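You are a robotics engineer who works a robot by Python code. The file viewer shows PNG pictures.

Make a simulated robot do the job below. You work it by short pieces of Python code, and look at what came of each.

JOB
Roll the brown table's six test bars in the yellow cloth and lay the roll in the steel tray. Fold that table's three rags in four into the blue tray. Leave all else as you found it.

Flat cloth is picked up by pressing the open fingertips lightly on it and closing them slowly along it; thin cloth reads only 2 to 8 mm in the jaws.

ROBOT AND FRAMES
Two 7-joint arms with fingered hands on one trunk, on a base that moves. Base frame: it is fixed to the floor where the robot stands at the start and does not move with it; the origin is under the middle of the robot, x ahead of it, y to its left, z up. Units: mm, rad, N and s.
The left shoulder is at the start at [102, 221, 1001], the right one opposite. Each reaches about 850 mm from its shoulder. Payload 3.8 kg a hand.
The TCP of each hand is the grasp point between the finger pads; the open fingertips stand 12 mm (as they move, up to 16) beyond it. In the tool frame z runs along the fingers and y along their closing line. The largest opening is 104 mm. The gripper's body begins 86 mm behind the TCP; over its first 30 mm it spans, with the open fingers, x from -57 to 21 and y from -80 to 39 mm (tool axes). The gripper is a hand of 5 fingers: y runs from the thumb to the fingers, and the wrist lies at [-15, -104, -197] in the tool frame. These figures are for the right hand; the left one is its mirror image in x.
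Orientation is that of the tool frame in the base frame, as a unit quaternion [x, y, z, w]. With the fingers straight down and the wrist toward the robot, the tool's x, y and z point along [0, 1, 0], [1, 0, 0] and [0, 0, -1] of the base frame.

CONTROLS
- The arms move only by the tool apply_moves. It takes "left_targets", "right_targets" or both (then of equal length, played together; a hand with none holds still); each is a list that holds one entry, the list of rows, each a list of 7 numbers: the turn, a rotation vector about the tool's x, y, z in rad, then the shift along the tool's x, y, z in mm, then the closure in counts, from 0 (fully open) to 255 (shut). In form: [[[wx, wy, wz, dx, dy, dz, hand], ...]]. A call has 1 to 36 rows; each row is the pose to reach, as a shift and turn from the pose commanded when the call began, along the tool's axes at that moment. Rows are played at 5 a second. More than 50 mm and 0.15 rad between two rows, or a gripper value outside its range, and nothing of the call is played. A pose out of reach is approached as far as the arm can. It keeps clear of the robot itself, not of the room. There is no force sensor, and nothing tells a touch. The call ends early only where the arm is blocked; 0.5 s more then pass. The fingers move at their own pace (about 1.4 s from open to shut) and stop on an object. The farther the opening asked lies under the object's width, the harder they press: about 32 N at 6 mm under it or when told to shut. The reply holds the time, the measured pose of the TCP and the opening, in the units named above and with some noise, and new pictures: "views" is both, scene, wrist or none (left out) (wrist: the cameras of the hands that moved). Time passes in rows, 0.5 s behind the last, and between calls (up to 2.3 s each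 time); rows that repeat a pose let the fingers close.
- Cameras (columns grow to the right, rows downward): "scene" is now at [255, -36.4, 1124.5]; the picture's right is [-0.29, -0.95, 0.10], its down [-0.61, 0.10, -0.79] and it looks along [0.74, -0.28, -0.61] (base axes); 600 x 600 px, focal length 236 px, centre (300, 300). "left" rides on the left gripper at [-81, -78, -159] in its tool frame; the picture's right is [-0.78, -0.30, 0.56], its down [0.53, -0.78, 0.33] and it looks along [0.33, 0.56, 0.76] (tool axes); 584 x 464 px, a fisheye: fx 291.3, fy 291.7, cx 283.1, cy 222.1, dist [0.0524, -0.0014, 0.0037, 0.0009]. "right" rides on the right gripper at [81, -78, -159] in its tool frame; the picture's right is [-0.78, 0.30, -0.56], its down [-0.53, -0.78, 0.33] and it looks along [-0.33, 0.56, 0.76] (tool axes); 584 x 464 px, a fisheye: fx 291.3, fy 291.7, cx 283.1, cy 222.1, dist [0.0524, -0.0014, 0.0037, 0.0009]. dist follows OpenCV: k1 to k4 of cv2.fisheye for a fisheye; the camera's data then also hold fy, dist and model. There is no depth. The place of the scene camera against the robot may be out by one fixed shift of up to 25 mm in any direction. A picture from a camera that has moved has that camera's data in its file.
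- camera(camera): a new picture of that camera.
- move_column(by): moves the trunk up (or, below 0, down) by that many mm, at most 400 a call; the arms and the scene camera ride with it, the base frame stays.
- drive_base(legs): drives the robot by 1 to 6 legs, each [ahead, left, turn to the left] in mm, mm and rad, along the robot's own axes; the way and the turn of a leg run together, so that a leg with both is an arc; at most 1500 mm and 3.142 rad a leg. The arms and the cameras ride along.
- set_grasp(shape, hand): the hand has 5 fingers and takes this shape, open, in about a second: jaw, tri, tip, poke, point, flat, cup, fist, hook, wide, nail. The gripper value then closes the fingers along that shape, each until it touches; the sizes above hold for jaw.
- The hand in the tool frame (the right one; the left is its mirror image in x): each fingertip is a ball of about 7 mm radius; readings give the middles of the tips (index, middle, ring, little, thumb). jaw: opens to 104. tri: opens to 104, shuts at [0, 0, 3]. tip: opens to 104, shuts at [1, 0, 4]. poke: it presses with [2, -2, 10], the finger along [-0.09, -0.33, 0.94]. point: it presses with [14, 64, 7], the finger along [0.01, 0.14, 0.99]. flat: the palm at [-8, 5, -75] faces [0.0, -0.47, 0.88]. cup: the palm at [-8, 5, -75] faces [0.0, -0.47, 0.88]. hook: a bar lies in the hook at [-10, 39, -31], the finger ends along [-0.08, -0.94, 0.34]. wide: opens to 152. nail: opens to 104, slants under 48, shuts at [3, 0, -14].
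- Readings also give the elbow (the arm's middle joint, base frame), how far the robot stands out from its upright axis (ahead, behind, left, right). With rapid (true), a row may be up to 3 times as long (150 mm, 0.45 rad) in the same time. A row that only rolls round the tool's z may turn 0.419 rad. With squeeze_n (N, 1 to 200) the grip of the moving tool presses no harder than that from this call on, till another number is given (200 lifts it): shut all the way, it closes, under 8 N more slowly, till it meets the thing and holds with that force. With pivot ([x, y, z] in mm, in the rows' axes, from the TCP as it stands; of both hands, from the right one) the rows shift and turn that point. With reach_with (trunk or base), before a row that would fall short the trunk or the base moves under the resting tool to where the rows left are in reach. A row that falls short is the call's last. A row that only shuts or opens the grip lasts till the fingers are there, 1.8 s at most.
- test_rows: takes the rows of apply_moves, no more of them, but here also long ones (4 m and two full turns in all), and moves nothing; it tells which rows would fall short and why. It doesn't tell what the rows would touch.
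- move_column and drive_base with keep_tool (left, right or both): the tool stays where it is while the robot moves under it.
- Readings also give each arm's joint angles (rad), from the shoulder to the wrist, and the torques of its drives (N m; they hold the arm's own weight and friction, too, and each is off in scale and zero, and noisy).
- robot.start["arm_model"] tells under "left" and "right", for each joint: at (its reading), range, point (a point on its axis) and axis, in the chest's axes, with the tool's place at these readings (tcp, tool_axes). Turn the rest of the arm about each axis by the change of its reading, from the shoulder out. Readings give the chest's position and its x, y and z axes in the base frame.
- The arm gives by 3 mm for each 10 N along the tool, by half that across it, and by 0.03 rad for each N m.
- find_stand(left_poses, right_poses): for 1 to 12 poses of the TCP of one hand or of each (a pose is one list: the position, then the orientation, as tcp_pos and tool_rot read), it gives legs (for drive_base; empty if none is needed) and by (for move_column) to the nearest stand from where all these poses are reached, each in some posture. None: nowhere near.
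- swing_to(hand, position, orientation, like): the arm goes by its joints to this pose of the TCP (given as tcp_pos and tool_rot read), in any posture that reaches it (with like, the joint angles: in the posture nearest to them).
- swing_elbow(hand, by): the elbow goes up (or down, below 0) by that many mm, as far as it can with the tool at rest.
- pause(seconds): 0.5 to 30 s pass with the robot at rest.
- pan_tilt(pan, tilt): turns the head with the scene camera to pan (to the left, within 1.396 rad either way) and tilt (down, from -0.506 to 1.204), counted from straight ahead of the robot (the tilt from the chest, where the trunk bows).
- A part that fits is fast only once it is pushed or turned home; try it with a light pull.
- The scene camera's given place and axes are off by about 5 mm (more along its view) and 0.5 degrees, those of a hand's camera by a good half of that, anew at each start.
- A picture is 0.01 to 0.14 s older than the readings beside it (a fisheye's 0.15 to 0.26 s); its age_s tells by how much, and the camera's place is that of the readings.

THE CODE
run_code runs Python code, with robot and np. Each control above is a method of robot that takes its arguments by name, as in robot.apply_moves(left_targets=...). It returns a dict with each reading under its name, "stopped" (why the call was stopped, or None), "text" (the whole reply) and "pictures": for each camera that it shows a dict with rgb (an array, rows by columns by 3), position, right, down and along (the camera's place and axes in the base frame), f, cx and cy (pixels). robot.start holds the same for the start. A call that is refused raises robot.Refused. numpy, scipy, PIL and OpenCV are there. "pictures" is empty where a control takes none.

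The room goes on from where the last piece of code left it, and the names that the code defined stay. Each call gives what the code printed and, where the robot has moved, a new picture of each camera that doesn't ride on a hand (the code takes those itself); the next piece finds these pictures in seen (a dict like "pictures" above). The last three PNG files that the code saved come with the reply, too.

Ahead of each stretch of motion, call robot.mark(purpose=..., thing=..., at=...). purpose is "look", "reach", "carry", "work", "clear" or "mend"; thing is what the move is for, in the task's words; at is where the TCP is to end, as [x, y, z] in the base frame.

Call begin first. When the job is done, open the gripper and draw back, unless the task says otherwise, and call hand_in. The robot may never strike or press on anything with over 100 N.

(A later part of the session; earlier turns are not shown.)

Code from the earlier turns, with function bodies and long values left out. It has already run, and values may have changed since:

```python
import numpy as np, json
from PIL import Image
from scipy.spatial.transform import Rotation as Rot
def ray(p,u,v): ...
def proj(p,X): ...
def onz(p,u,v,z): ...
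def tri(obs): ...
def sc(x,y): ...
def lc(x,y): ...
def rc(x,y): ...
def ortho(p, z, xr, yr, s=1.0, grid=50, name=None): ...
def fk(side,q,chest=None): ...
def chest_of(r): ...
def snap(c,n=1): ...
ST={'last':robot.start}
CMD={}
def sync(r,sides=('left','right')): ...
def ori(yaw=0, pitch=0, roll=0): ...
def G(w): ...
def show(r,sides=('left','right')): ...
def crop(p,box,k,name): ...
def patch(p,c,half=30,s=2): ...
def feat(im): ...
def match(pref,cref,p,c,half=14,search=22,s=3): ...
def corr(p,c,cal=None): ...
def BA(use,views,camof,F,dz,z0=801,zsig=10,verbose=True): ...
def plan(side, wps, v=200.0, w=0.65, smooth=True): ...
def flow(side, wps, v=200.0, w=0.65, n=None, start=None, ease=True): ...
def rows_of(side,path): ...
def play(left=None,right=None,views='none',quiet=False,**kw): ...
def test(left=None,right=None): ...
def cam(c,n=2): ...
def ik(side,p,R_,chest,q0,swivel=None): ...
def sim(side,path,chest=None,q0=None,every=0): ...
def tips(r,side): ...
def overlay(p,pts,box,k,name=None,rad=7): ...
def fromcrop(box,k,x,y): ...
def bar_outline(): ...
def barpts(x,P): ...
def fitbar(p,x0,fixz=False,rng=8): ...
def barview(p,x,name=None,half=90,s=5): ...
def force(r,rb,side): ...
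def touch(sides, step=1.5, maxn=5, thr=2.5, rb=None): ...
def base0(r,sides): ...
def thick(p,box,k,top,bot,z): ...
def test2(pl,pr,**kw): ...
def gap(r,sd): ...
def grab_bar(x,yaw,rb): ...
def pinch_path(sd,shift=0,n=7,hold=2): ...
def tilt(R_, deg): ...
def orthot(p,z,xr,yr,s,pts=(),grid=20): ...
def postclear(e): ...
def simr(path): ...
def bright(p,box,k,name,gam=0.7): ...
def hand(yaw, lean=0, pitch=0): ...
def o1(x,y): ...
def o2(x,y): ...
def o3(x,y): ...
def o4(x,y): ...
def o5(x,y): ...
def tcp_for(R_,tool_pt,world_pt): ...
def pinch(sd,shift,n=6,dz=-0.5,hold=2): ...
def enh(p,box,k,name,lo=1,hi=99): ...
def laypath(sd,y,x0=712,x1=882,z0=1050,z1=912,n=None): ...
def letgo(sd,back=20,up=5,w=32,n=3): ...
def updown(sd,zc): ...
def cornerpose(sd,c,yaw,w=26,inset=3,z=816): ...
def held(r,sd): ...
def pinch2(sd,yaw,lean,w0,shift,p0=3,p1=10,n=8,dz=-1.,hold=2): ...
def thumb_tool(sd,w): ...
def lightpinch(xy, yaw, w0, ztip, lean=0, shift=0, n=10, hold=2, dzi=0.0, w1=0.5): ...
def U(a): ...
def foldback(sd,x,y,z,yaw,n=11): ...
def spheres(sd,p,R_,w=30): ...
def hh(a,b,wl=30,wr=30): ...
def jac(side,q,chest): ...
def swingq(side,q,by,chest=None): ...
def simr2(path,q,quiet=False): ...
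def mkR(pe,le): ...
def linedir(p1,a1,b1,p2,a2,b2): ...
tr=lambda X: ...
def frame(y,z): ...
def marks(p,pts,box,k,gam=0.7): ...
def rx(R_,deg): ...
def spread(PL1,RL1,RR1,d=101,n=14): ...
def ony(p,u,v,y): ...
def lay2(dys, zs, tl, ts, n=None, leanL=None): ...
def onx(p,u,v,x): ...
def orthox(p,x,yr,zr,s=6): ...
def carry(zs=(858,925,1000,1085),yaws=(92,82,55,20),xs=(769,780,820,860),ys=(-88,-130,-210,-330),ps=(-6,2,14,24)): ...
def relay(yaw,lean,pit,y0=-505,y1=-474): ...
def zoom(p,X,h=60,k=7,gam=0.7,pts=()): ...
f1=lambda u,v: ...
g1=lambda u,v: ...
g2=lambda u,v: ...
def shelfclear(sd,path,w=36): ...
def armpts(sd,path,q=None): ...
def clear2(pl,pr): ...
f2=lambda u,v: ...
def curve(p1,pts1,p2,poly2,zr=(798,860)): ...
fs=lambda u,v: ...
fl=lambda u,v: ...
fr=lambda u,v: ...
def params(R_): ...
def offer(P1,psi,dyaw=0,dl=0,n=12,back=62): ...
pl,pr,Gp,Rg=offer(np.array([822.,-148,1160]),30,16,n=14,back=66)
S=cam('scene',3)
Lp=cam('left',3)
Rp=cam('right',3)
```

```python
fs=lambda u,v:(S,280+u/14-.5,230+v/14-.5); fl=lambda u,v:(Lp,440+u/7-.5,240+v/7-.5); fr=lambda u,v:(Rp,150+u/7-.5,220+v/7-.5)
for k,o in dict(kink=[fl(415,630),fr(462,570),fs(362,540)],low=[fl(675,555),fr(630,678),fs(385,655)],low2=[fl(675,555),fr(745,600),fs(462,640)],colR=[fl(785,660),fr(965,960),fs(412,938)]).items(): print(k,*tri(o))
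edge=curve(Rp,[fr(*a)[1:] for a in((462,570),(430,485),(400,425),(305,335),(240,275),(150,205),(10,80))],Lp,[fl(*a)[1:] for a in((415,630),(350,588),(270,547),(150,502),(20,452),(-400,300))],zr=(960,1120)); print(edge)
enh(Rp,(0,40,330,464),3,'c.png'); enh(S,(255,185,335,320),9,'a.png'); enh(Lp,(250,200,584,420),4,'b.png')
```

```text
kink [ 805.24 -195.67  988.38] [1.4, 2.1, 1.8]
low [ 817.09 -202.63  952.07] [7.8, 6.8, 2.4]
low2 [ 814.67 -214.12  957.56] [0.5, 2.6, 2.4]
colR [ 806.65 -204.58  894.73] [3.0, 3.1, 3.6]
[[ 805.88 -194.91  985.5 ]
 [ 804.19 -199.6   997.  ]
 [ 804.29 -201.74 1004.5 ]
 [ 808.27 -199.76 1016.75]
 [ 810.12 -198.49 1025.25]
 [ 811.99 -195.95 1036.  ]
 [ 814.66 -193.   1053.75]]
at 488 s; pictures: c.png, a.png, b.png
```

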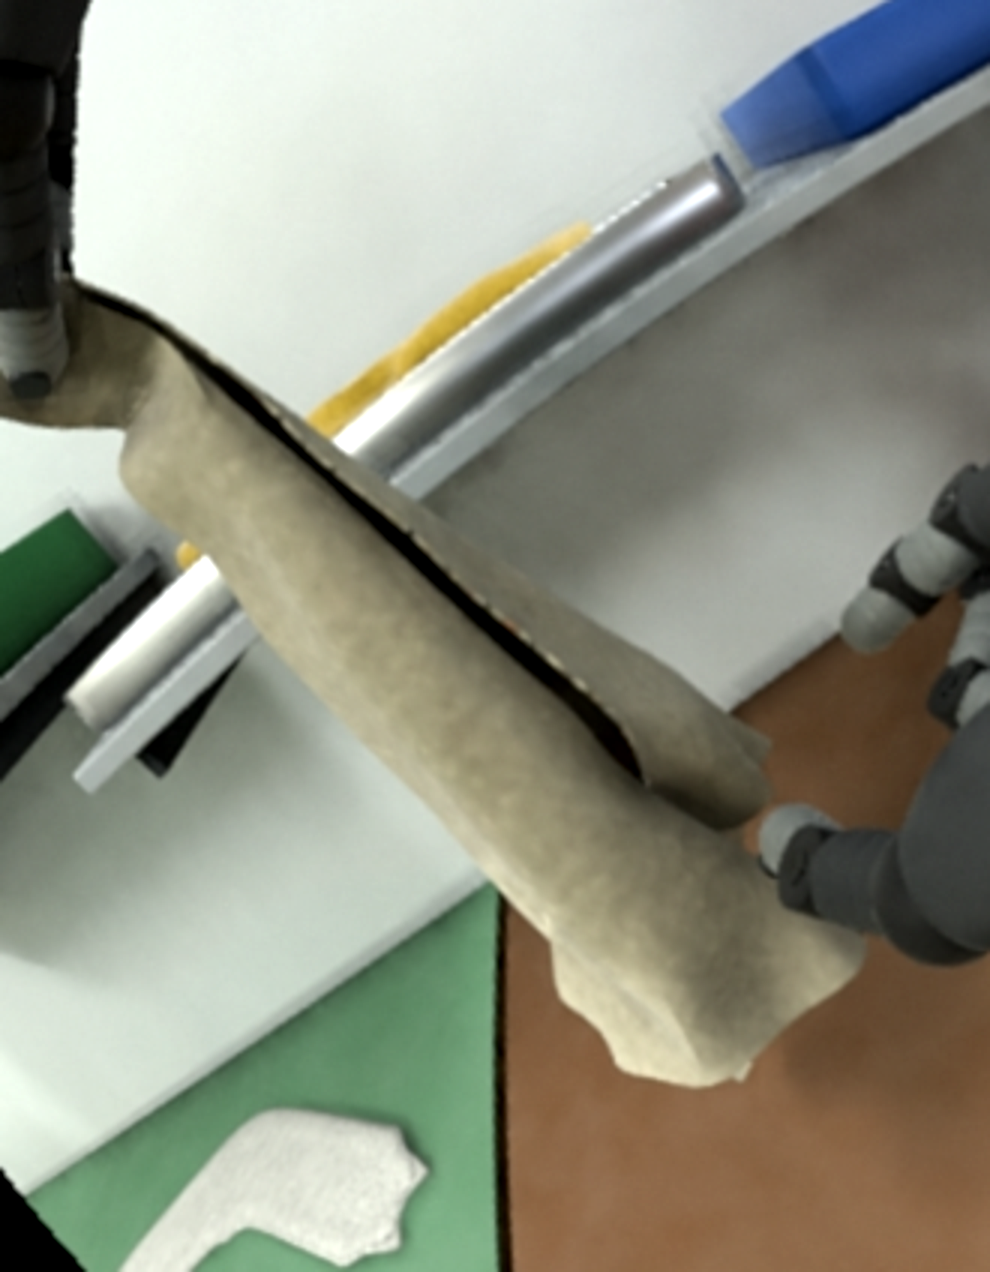

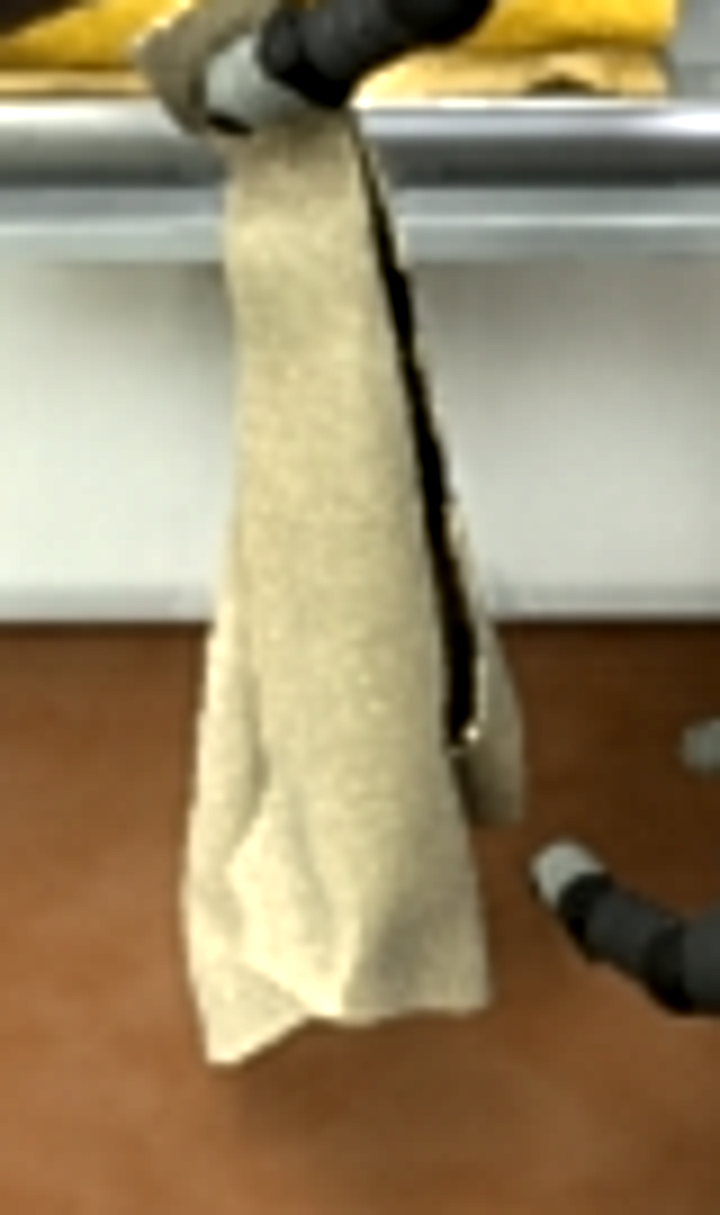

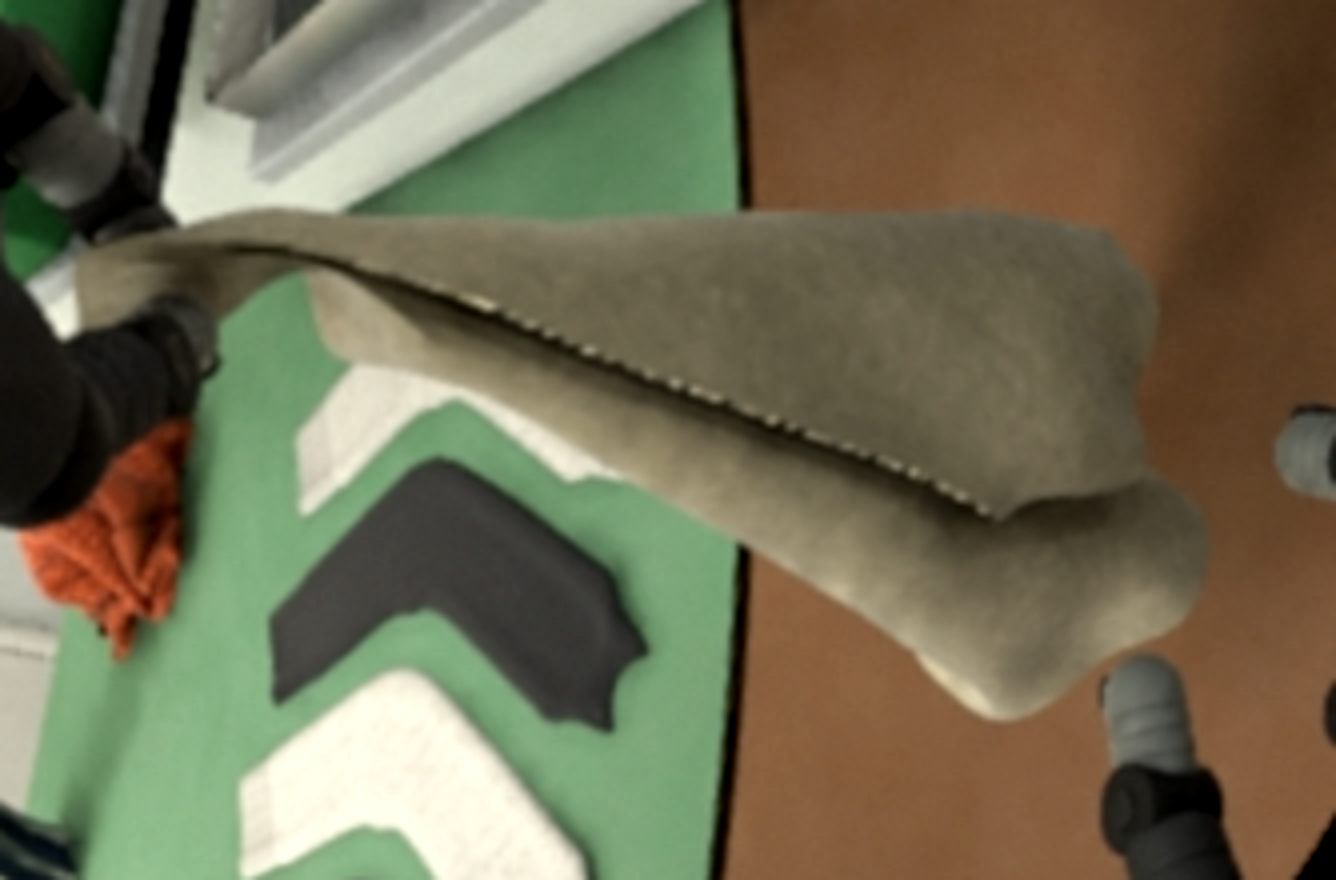

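```python
Rg=hand(-55,-74,0); Rg=Rot.from_rotvec(Rg.apply([0,0,1])*np.radians(-5))*Rg
tt=lambda T_,w=58: tcp_for(Rg,[0,-w/2-7,2],T_)
pr=flow('right',[dict(p=tt([790,-232,940]),R=Rg,g=G(58),t=0.7),dict(p=tt([822,-226,922]),t=0.6),dict(p=tt([822,-190,922]),t=0.6),dict(p=tt([818,-148,930]),t=0.8)],v=90)
simr(pr); print(clear2([tuple(CMD['left'])],pr), shelfclear('right',pr,58))
robot.mark(purpose='reach',thing='cream rag, second corner',at=pr[-1][0].tolist())
r=play(right=pr); print(held(r,'left'))
S=cam('scene',2); Lp=cam('left',2); Rp=cam('right',2)
enh(Rp,(80,120,380,400),3,'c.png'); enh(S,(250,185,350,320),8,'a.png'); enh(Lp,(330,220,584,440),4,'b.png')
```

```text
post clearance of the elbow centre 275 at [ 267.   -403.11  940.1 ] end elbow [ 298.15 -283.9   953.87] q [-0.07, -0.37, -0.1, 1.81, -1.09, -0.38, 2.05] err 0.0
([122, 133, 137, 135, 133, 130, 128, 125, 122, 120, 119, 118, 117, 116], -463) 110
t 491.6 stopped None base [253.9, -176.8, 0.202] chest [244.8, -178.8, 1229.2] out [600.0, 360.0, 330.0, 340.0]
  right [ 838.9 -178.4  931.8] err [ 1.2  -0.42 -1.77] [-0.002, 0.001, 0.002] w 56.2 elbow [372.9, -424.9, 939.9] q [0.106, 0.206, -0.508, 1.801, -0.988, -0.85, 2.531]
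15.5
at 493 s; pictures: scene, c.png, a.png, b.png
```

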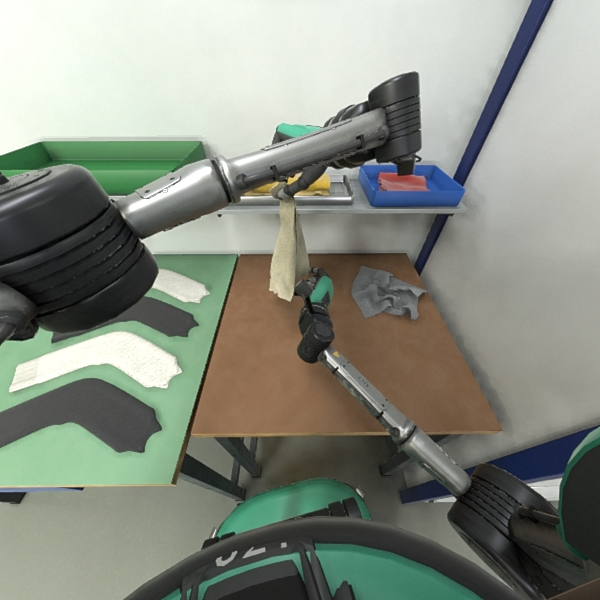

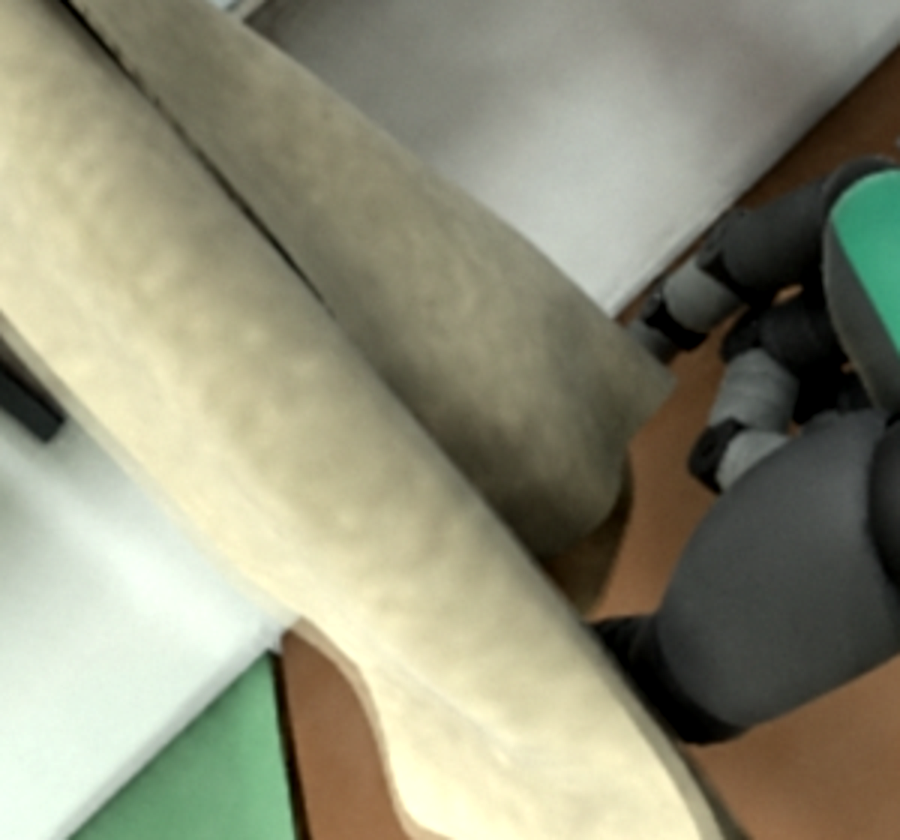

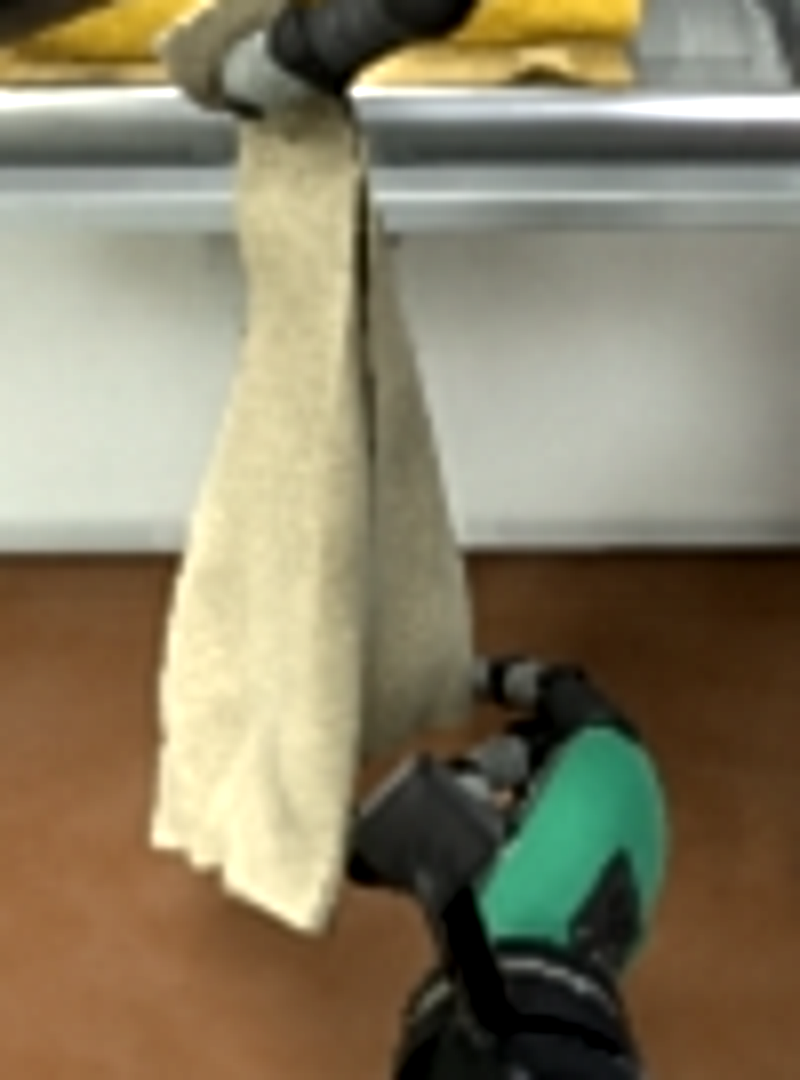

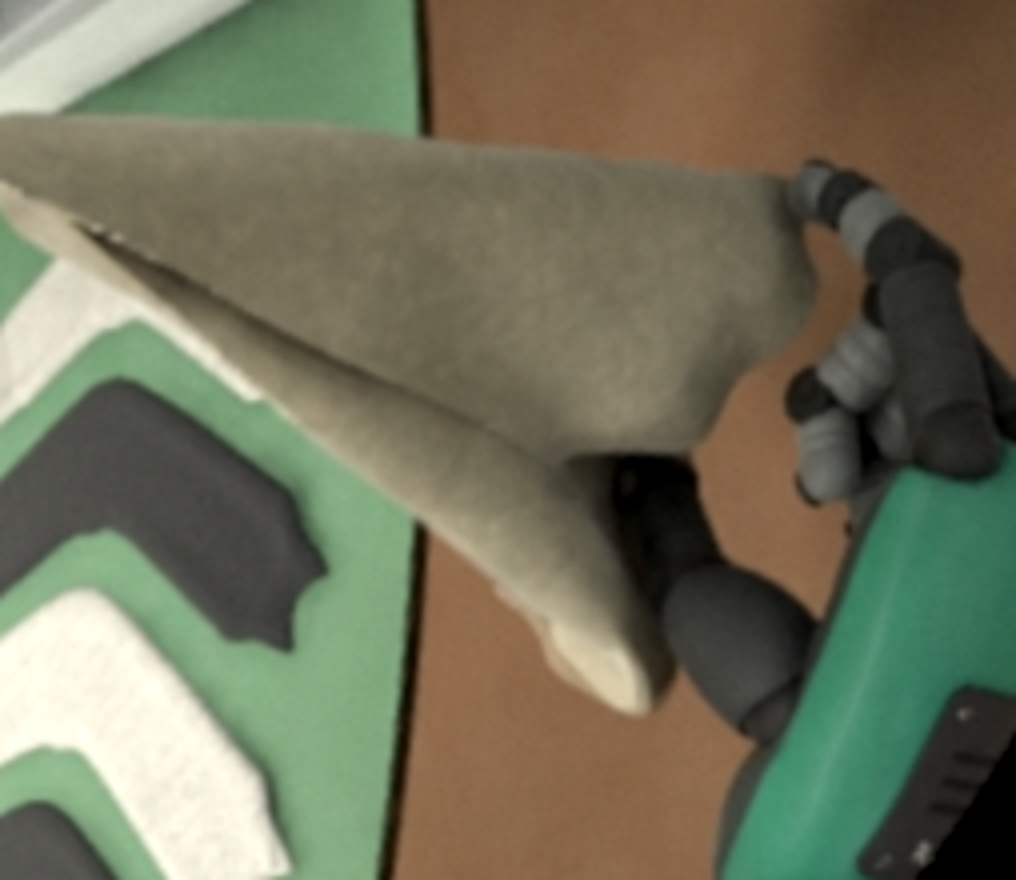

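```python
S=cam('scene',3); Lp=cam('left',3); Rp=cam('right',3); T=tips(ST['last'],'right'); print(T[[0,4]])
Image.fromarray(marks(Rp,[T[0],T[4]],(170,190,340,380),6,0.55)).save('c.png'); Image.fromarray(marks(S,[T[0],T[4]],(265,240,335,310),14,0.7)).save('a.png'); Image.fromarray(marks(Lp,[T[0],T[4]],(420,240,570,410),6,0.6)).save('b.png')
```

```text
[[ 863.35 -205.04  934.04]
 [ 820.34 -148.48  927.91]]
at 493 s; pictures: c.png, a.png, b.png
```

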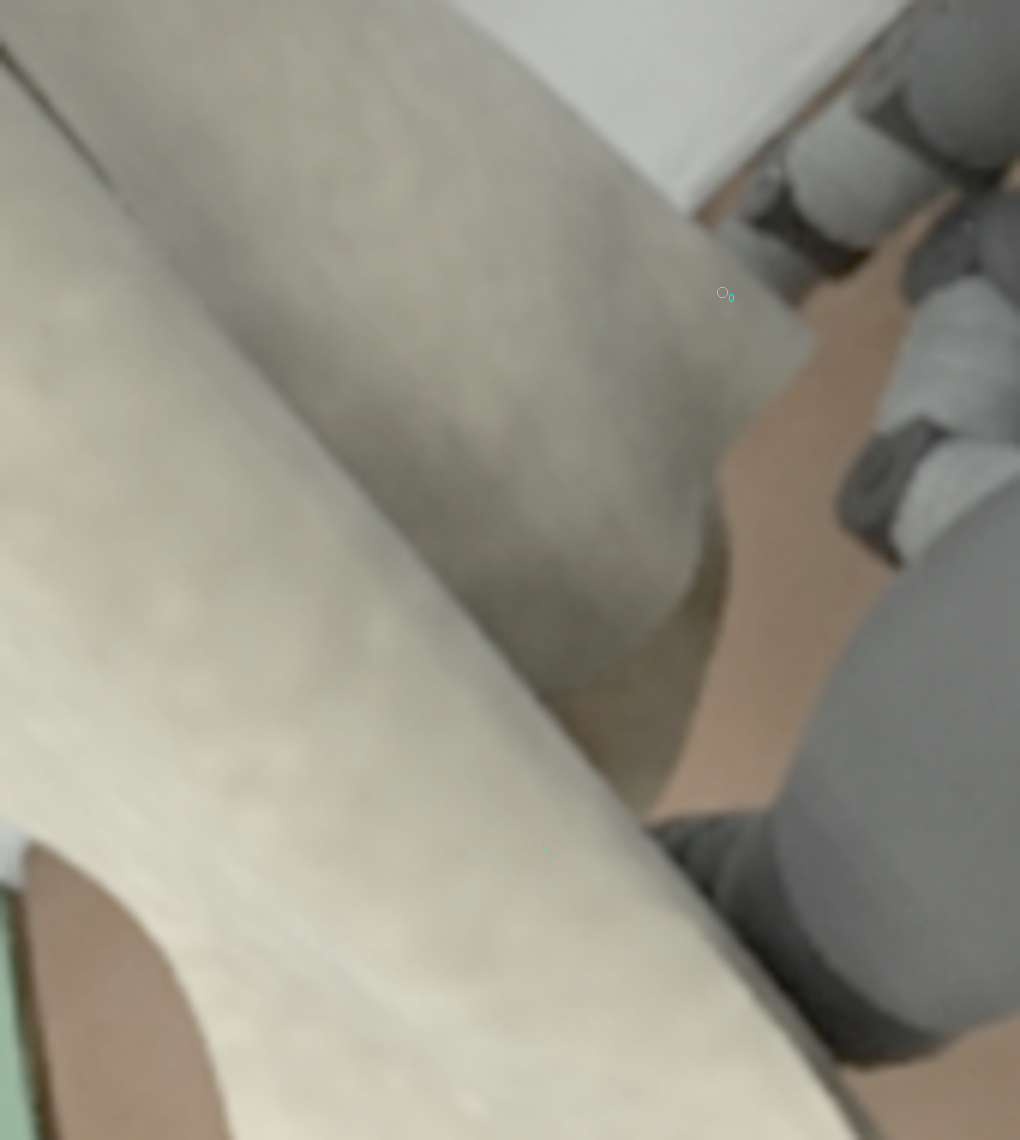

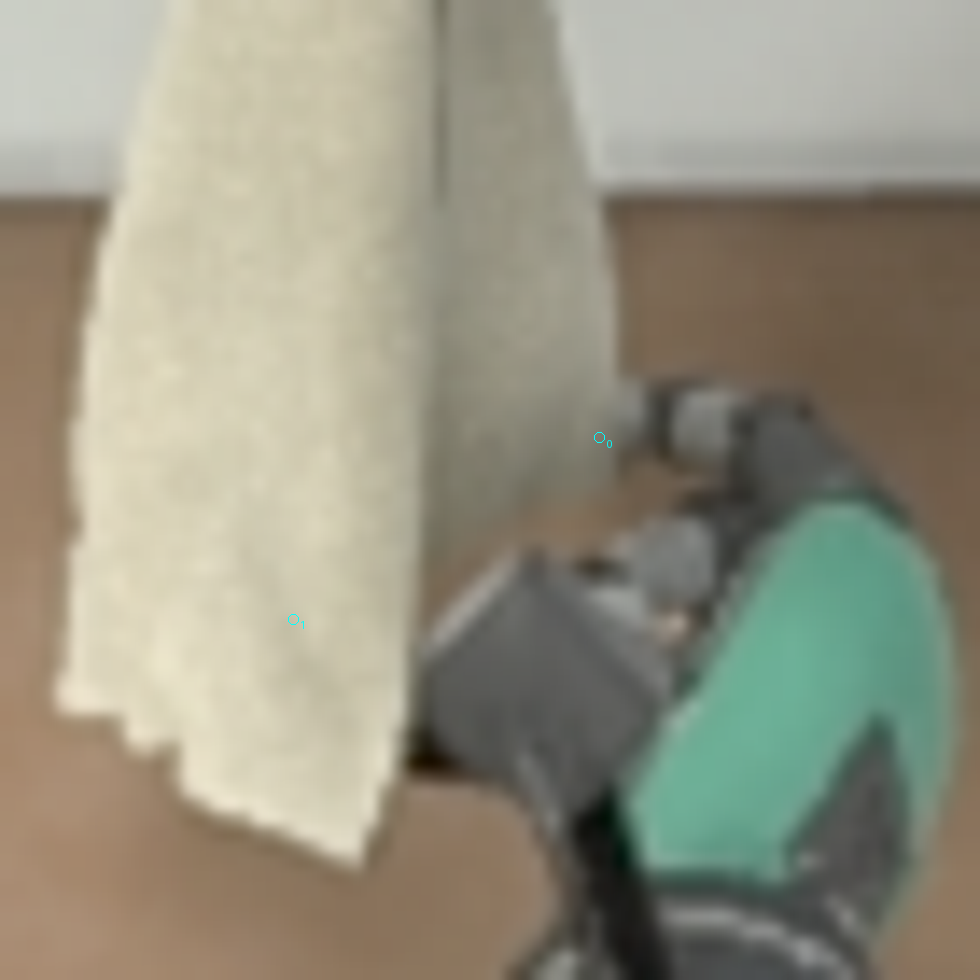

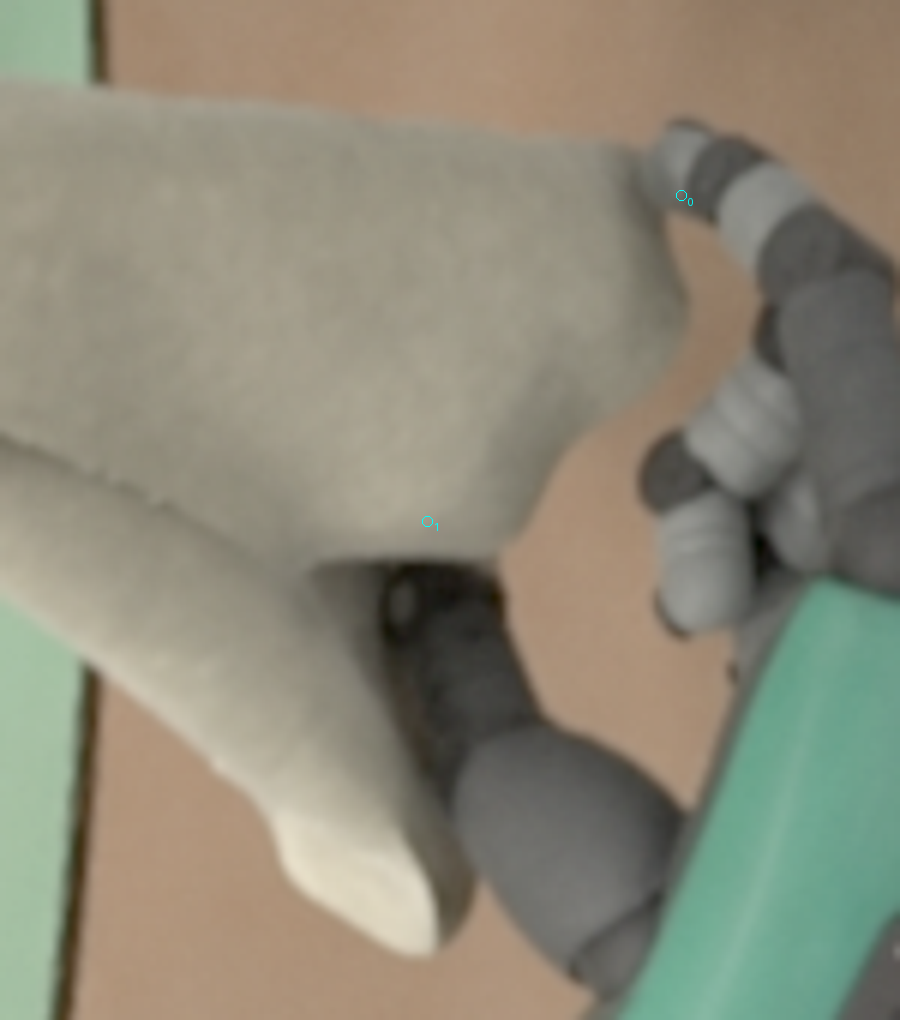

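```python
S=cam('scene',4);Lp=cam('left',3);Rp=cam('right',3)
from PIL import Image
Image.fromarray(S['rgb']).resize((1200,1200),Image.LANCZOS).save('a.png')
Image.fromarray(Lp['rgb']).resize((1168,928),Image.LANCZOS).save('b.png')
Image.fromarray(Rp['rgb']).resize((1168,928),Image.LANCZOS).save('c.png')
```

```text
at 493 s; pictures: a.png, b.png, c.png
```

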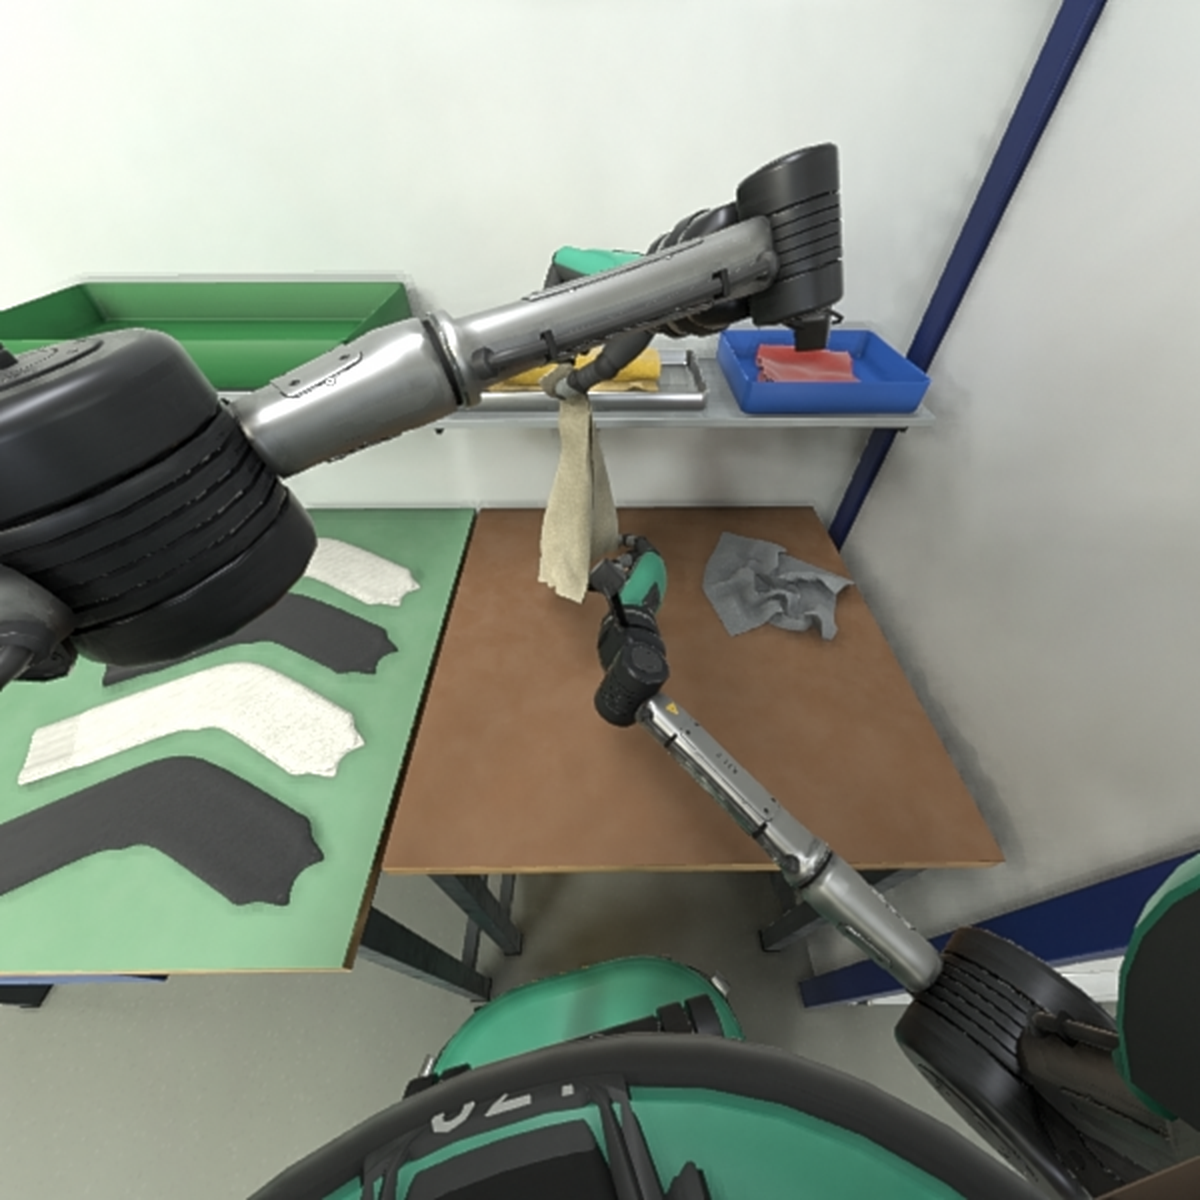

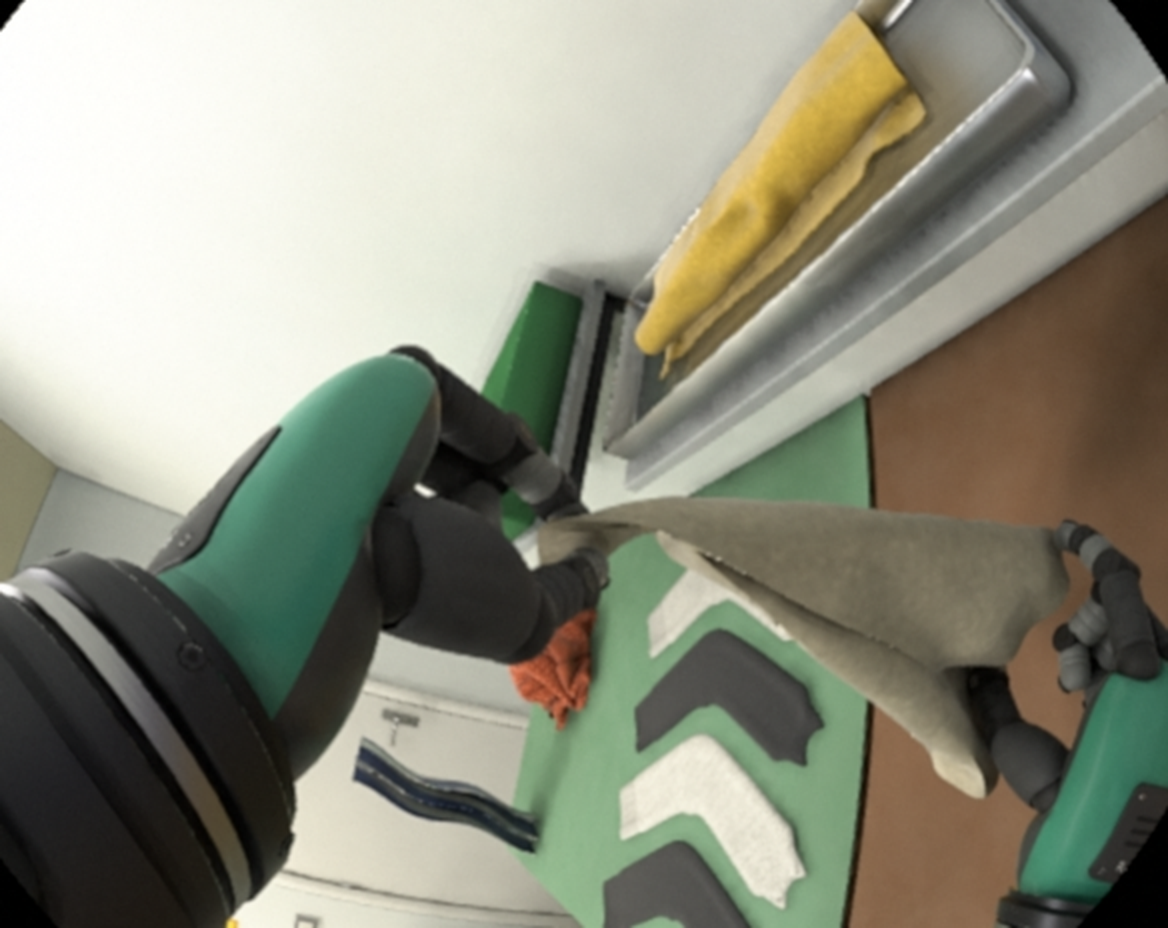

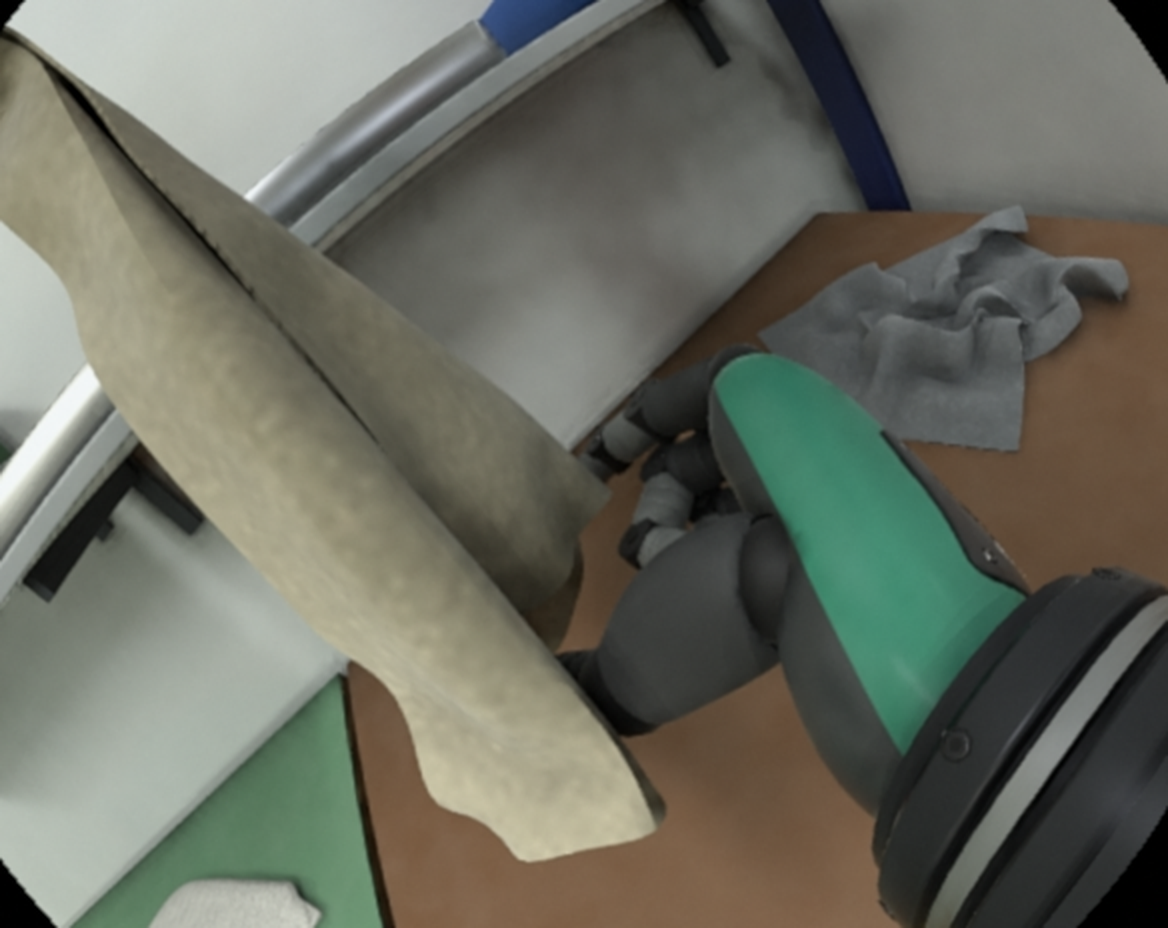

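```python
crop(S,(250,170,350,320),8,'a.png')
Image.fromarray(marks(Lp,tips(ST['last'],'right')[[0,4]],(300,220,584,440),4)).save('b.png')
Image.fromarray(marks(Rp,tips(ST['last'],'right')[[0,4]],(130,160,400,450),4)).save('c.png')
print(tips(ST['last'],'right'));print(tips(ST['last'],'left')); print(Lp['position'],Rp['position'],S['position'])
```

```text
[[ 863.35 -205.04  934.04]
 [ 797.79 -202.99  936.38]
 [ 787.08 -207.95  923.34]
 [ 779.03 -214.62  913.45]
 [ 820.34 -148.48  927.91]]
[[ 831.37 -146.28 1159.22]
 [ 807.6  -176.31 1207.84]
 [ 798.17 -169.14 1221.21]
 [ 789.25 -164.03 1230.72]
 [ 816.56 -150.   1155.4 ]]
[ 767.24 -328.18 1214.82] [ 682.74 -187.55 1047.8 ] [ 381.53 -176.81 1331.13]
at 493 s; pictures: a.png, b.png, c.png
```

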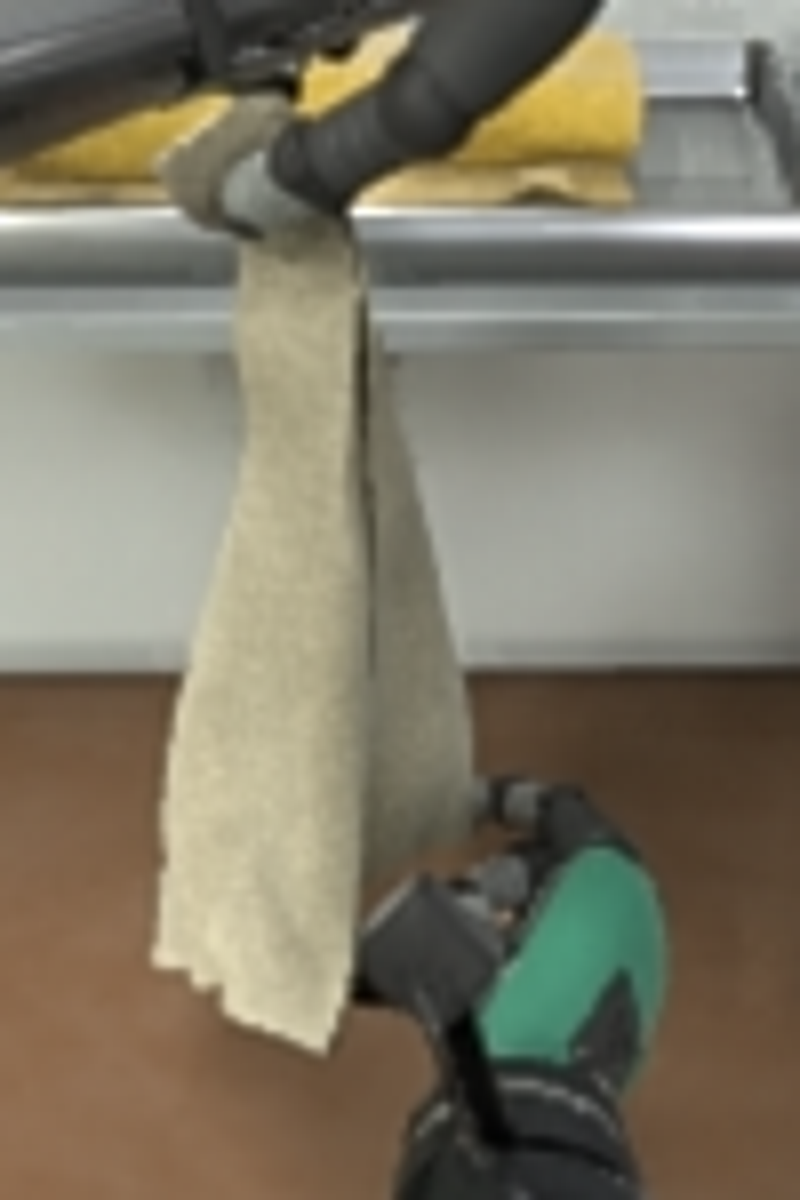

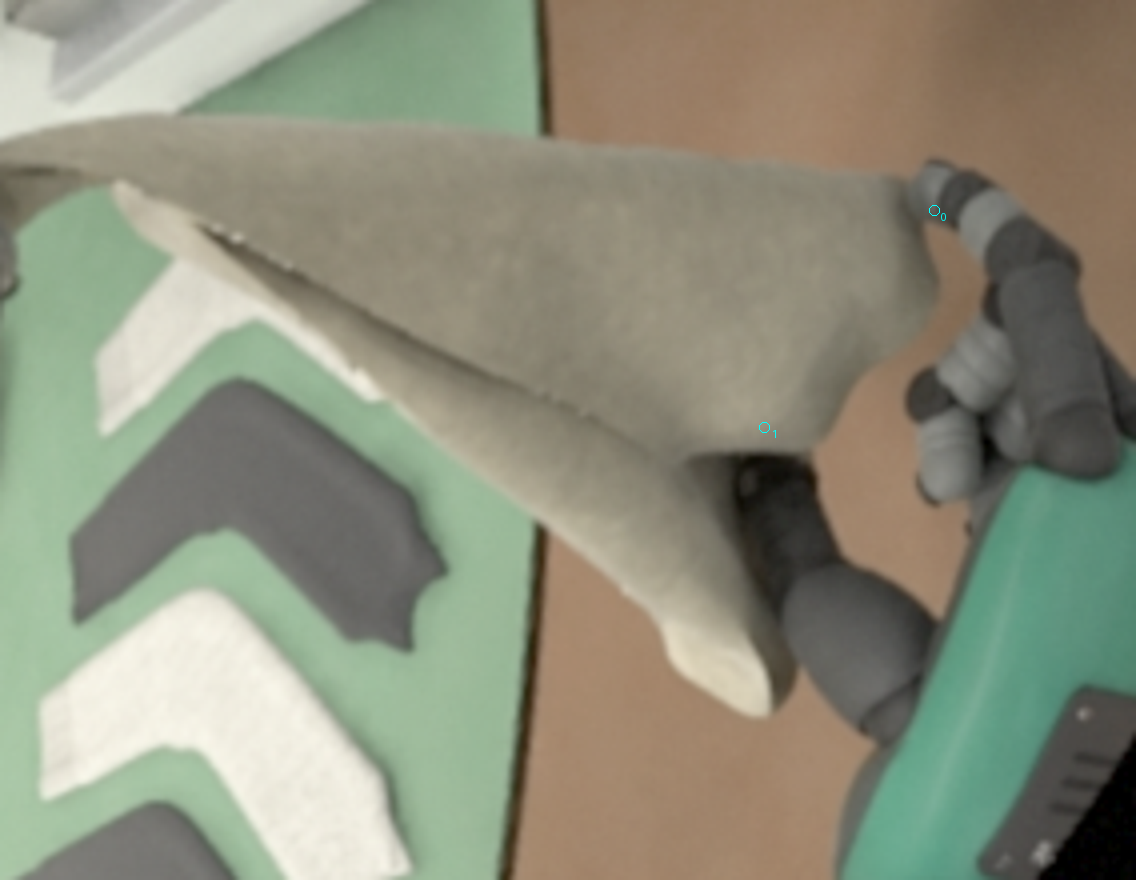

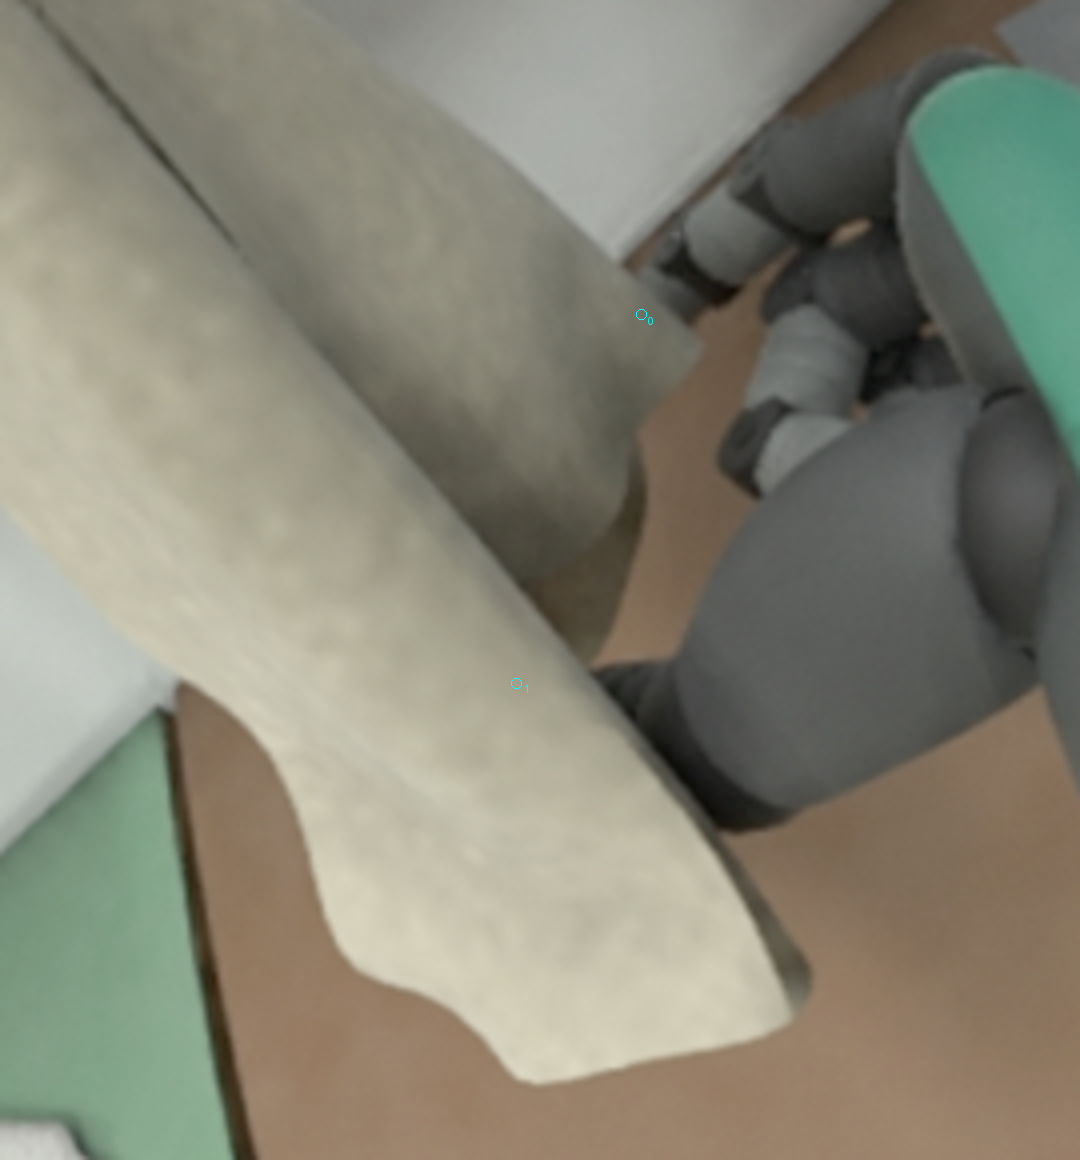

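```python
l=lambda u,v:(300+u/4-0.5,220+v/4-0.5); r_=lambda u,v:(130+u/4-0.5,160+v/4-0.5)
polyR=[r_(*a) for a in [(620,265),(702,345),(670,385),(640,425),(632,470),(615,520),(580,555),(525,585),(480,620)]]
ptsL=[l(*a) for a in [(905,185),(935,290),(900,345),(860,372),(835,415),(810,450)]]
X=curve(Lp,ptsL,Rp,polyR,zr=(880,1020)); print(X)
print([np.round((proj(Rp,x)+0.5-[130,160])*4) for x in X])
# side edge
polyR2=[r_(*a) for a in [(30,0),(130,115),(235,245),(330,365),(430,480),(525,585)]]
ptsL2=[l(*a) for a in [(240,237),(400,325),(500,375),(590,413),(690,455),(750,455)]]
X2=curve(Lp,ptsL2,Rp,polyR2,zr=(900,1150)); print(X2)
print([np.round((proj(Rp,x)+0.5-[130,160])*4) for x in X2])
print([np.round((proj(S,x)+0.5-[250,170])*8) for x in np.vstack([X,X2])])
```

```text
[[ 890.75 -174.56  883.25]
 [ 845.11 -201.72  931.75]
 [ 827.53 -204.35  959.25]
 [ 829.22 -180.16  933.  ]
 [ 818.62 -176.12  939.5 ]
 [ 810.04 -172.71  946.25]]
[array([618., 511.]), array([679., 373.]), array([645., 290.]), array([622., 500.]), array([607., 528.]), array([586., 549.])]
[[ 840.42 -130.34 1088.75]
 [ 823.24 -153.44 1064.25]
 [ 813.76 -167.87 1050.75]
 [ 808.92 -172.36 1029.5 ]
 [ 805.24 -168.16  990.  ]
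 [ 808.4  -164.82  960.75]]
[array([-403.,  -20.]), array([-190.,   -3.]), array([-32.,  -0.]), array([133., 119.]), array([354., 393.]), array([482., 537.])]
[array([371., 872.]), array([454., 852.]), array([467., 821.]), array([388., 882.]), array([375., 889.]), array([364., 892.]), array([195., 406.]), array([286., 525.]), array([341., 589.]), array([359., 666.]), array([346., 789.]), array([337., 859.])]
at 493 s; pictures: none, as the robot has not moved
```

```python
print(params(CMD['right'][1]), robot.start['arm_model']['right'][6] if isinstance(robot.start['arm_model']['right'],list) else robot.start['arm_model']['right'].keys())
am=robot.start['arm_model']['right']
try: print([j['range'] for j in am['joints']])
except Exception as e: print(am)
Rn=CMD['right'][1]; th=np.array(ST['last']['right_fingertips'][4]); print(th)
for dyaw in (0,-10,-20,-30):
    R2=Rot.from_euler('z',dyaw,degrees=True)*Rn
    p1=tcp_for(Rn,th,[822,-148,962]); p2=tcp_for(R2,th,[819,-186,966])
    pr=flow('right',[dict(p=p1,t=0.6),dict(p=p2,R=R2,t=0.8)],v=80)
    sim('right',pr); print(dyaw,p2,clear2([tuple(CMD['left'])],pr),shelfclear('right',pr,58))
```

```text
[-37.4 -73.3  16.9] dict_keys(['at', 'range', 'point', 'axis', 'slides', 'tcp', 'tool_axes'])
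{'at': [0.15429, 1.08245, 1.02311, 2.18027, 1.38178, -1.87361, 0.18797], 'range': [[-1.15192, 2.96706], [-0.40143, 2.56563], [-2.56563, 2.56563], [0.03491, 2.51327], [-2.86234, 2.86234], [-2.00713, 2.00713], [-3.00197, 3.00197]], 'point': [[39.6, -152.0, 0.2], [39.6, -221.0, 0.2], [45.9, -298.4, -40.4], [72.5, -490.8, -110.7], [110.9, -500.4, -9.1], [174.5, -460.8, 200.9], [219.9, -460.5, 169.7]], 'axis': [[0.0, -1.0, 0.0001], [-0.9881, 0.0, -0.154], [0.0722, -0.8832, -0.4635], [-0.9144, -0.2442, 0.3229], [0.2853, 0.1772, 0.9419], [0.1104, -0.9823, 0.1514], [0.8237, 0.0052, -0.567]], 'slides': [False, False, False, False, False, False, False], 'tcp': [336.0, -444.7, 46.9], 'tool_axes': [[-0.0045, 1.0, 0.0026], [0.9485, 0.0034, 0.3167], [0.3166, 0.0039, -0.9485]]}
[ -0.2 -35.3   2.9]
right end elbow [ 370.47 -453.94  944.1 ] wrist [ 617.89 -244.34 1001.24] q [0.07, 0.3, -0.44, 1.96, -0.82, -0.88, 2.4] worst 0.1 min-y elbow [ 370.47 -453.94  944.1 ]
0 [ 837.62 -215.87  969.95] ([104, 94, 90, 88, 86, 86, 88], -513) 80
right end elbow [ 364.76 -417.74  937.19] wrist [ 610.82 -208.53 1001.24] q [0.08, 0.17, -0.47, 1.93, -1.01, -1.03, 2.45] worst 0.1 min-y elbow [ 376.48 -424.67  939.75]
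-10 [ 832.15 -218.65  969.95] ([104, 94, 90, 89, 89, 89, 90], -484) 82
right end elbow [ 365.33 -382.34  935.73] wrist [ 610.07 -172.04 1001.24] q [0.11, 0.06, -0.5, 1.85, -1.18, -1.19, 2.51] worst 0.1 min-y elbow [ 376.68 -424.59  939.77]
-20 [ 826.28 -220.44  969.95] ([104, 94, 90, 91, 92, 93, 94], -484) 82
right end elbow [ 371.79 -348.34  939.25] wrist [ 615.67 -135.97 1001.25] q [0.15, -0.05, -0.51, 1.75, -1.32, -1.35, 2.57] worst 0.1 min-y elbow [ 376.3  -424.65  939.71]
-30 [ 820.19 -221.18  969.95] ([105, 96, 90, 91, 94, 97, 99, 99], -484) 83
at 493 s; pictures: none, as the robot has not moved
```

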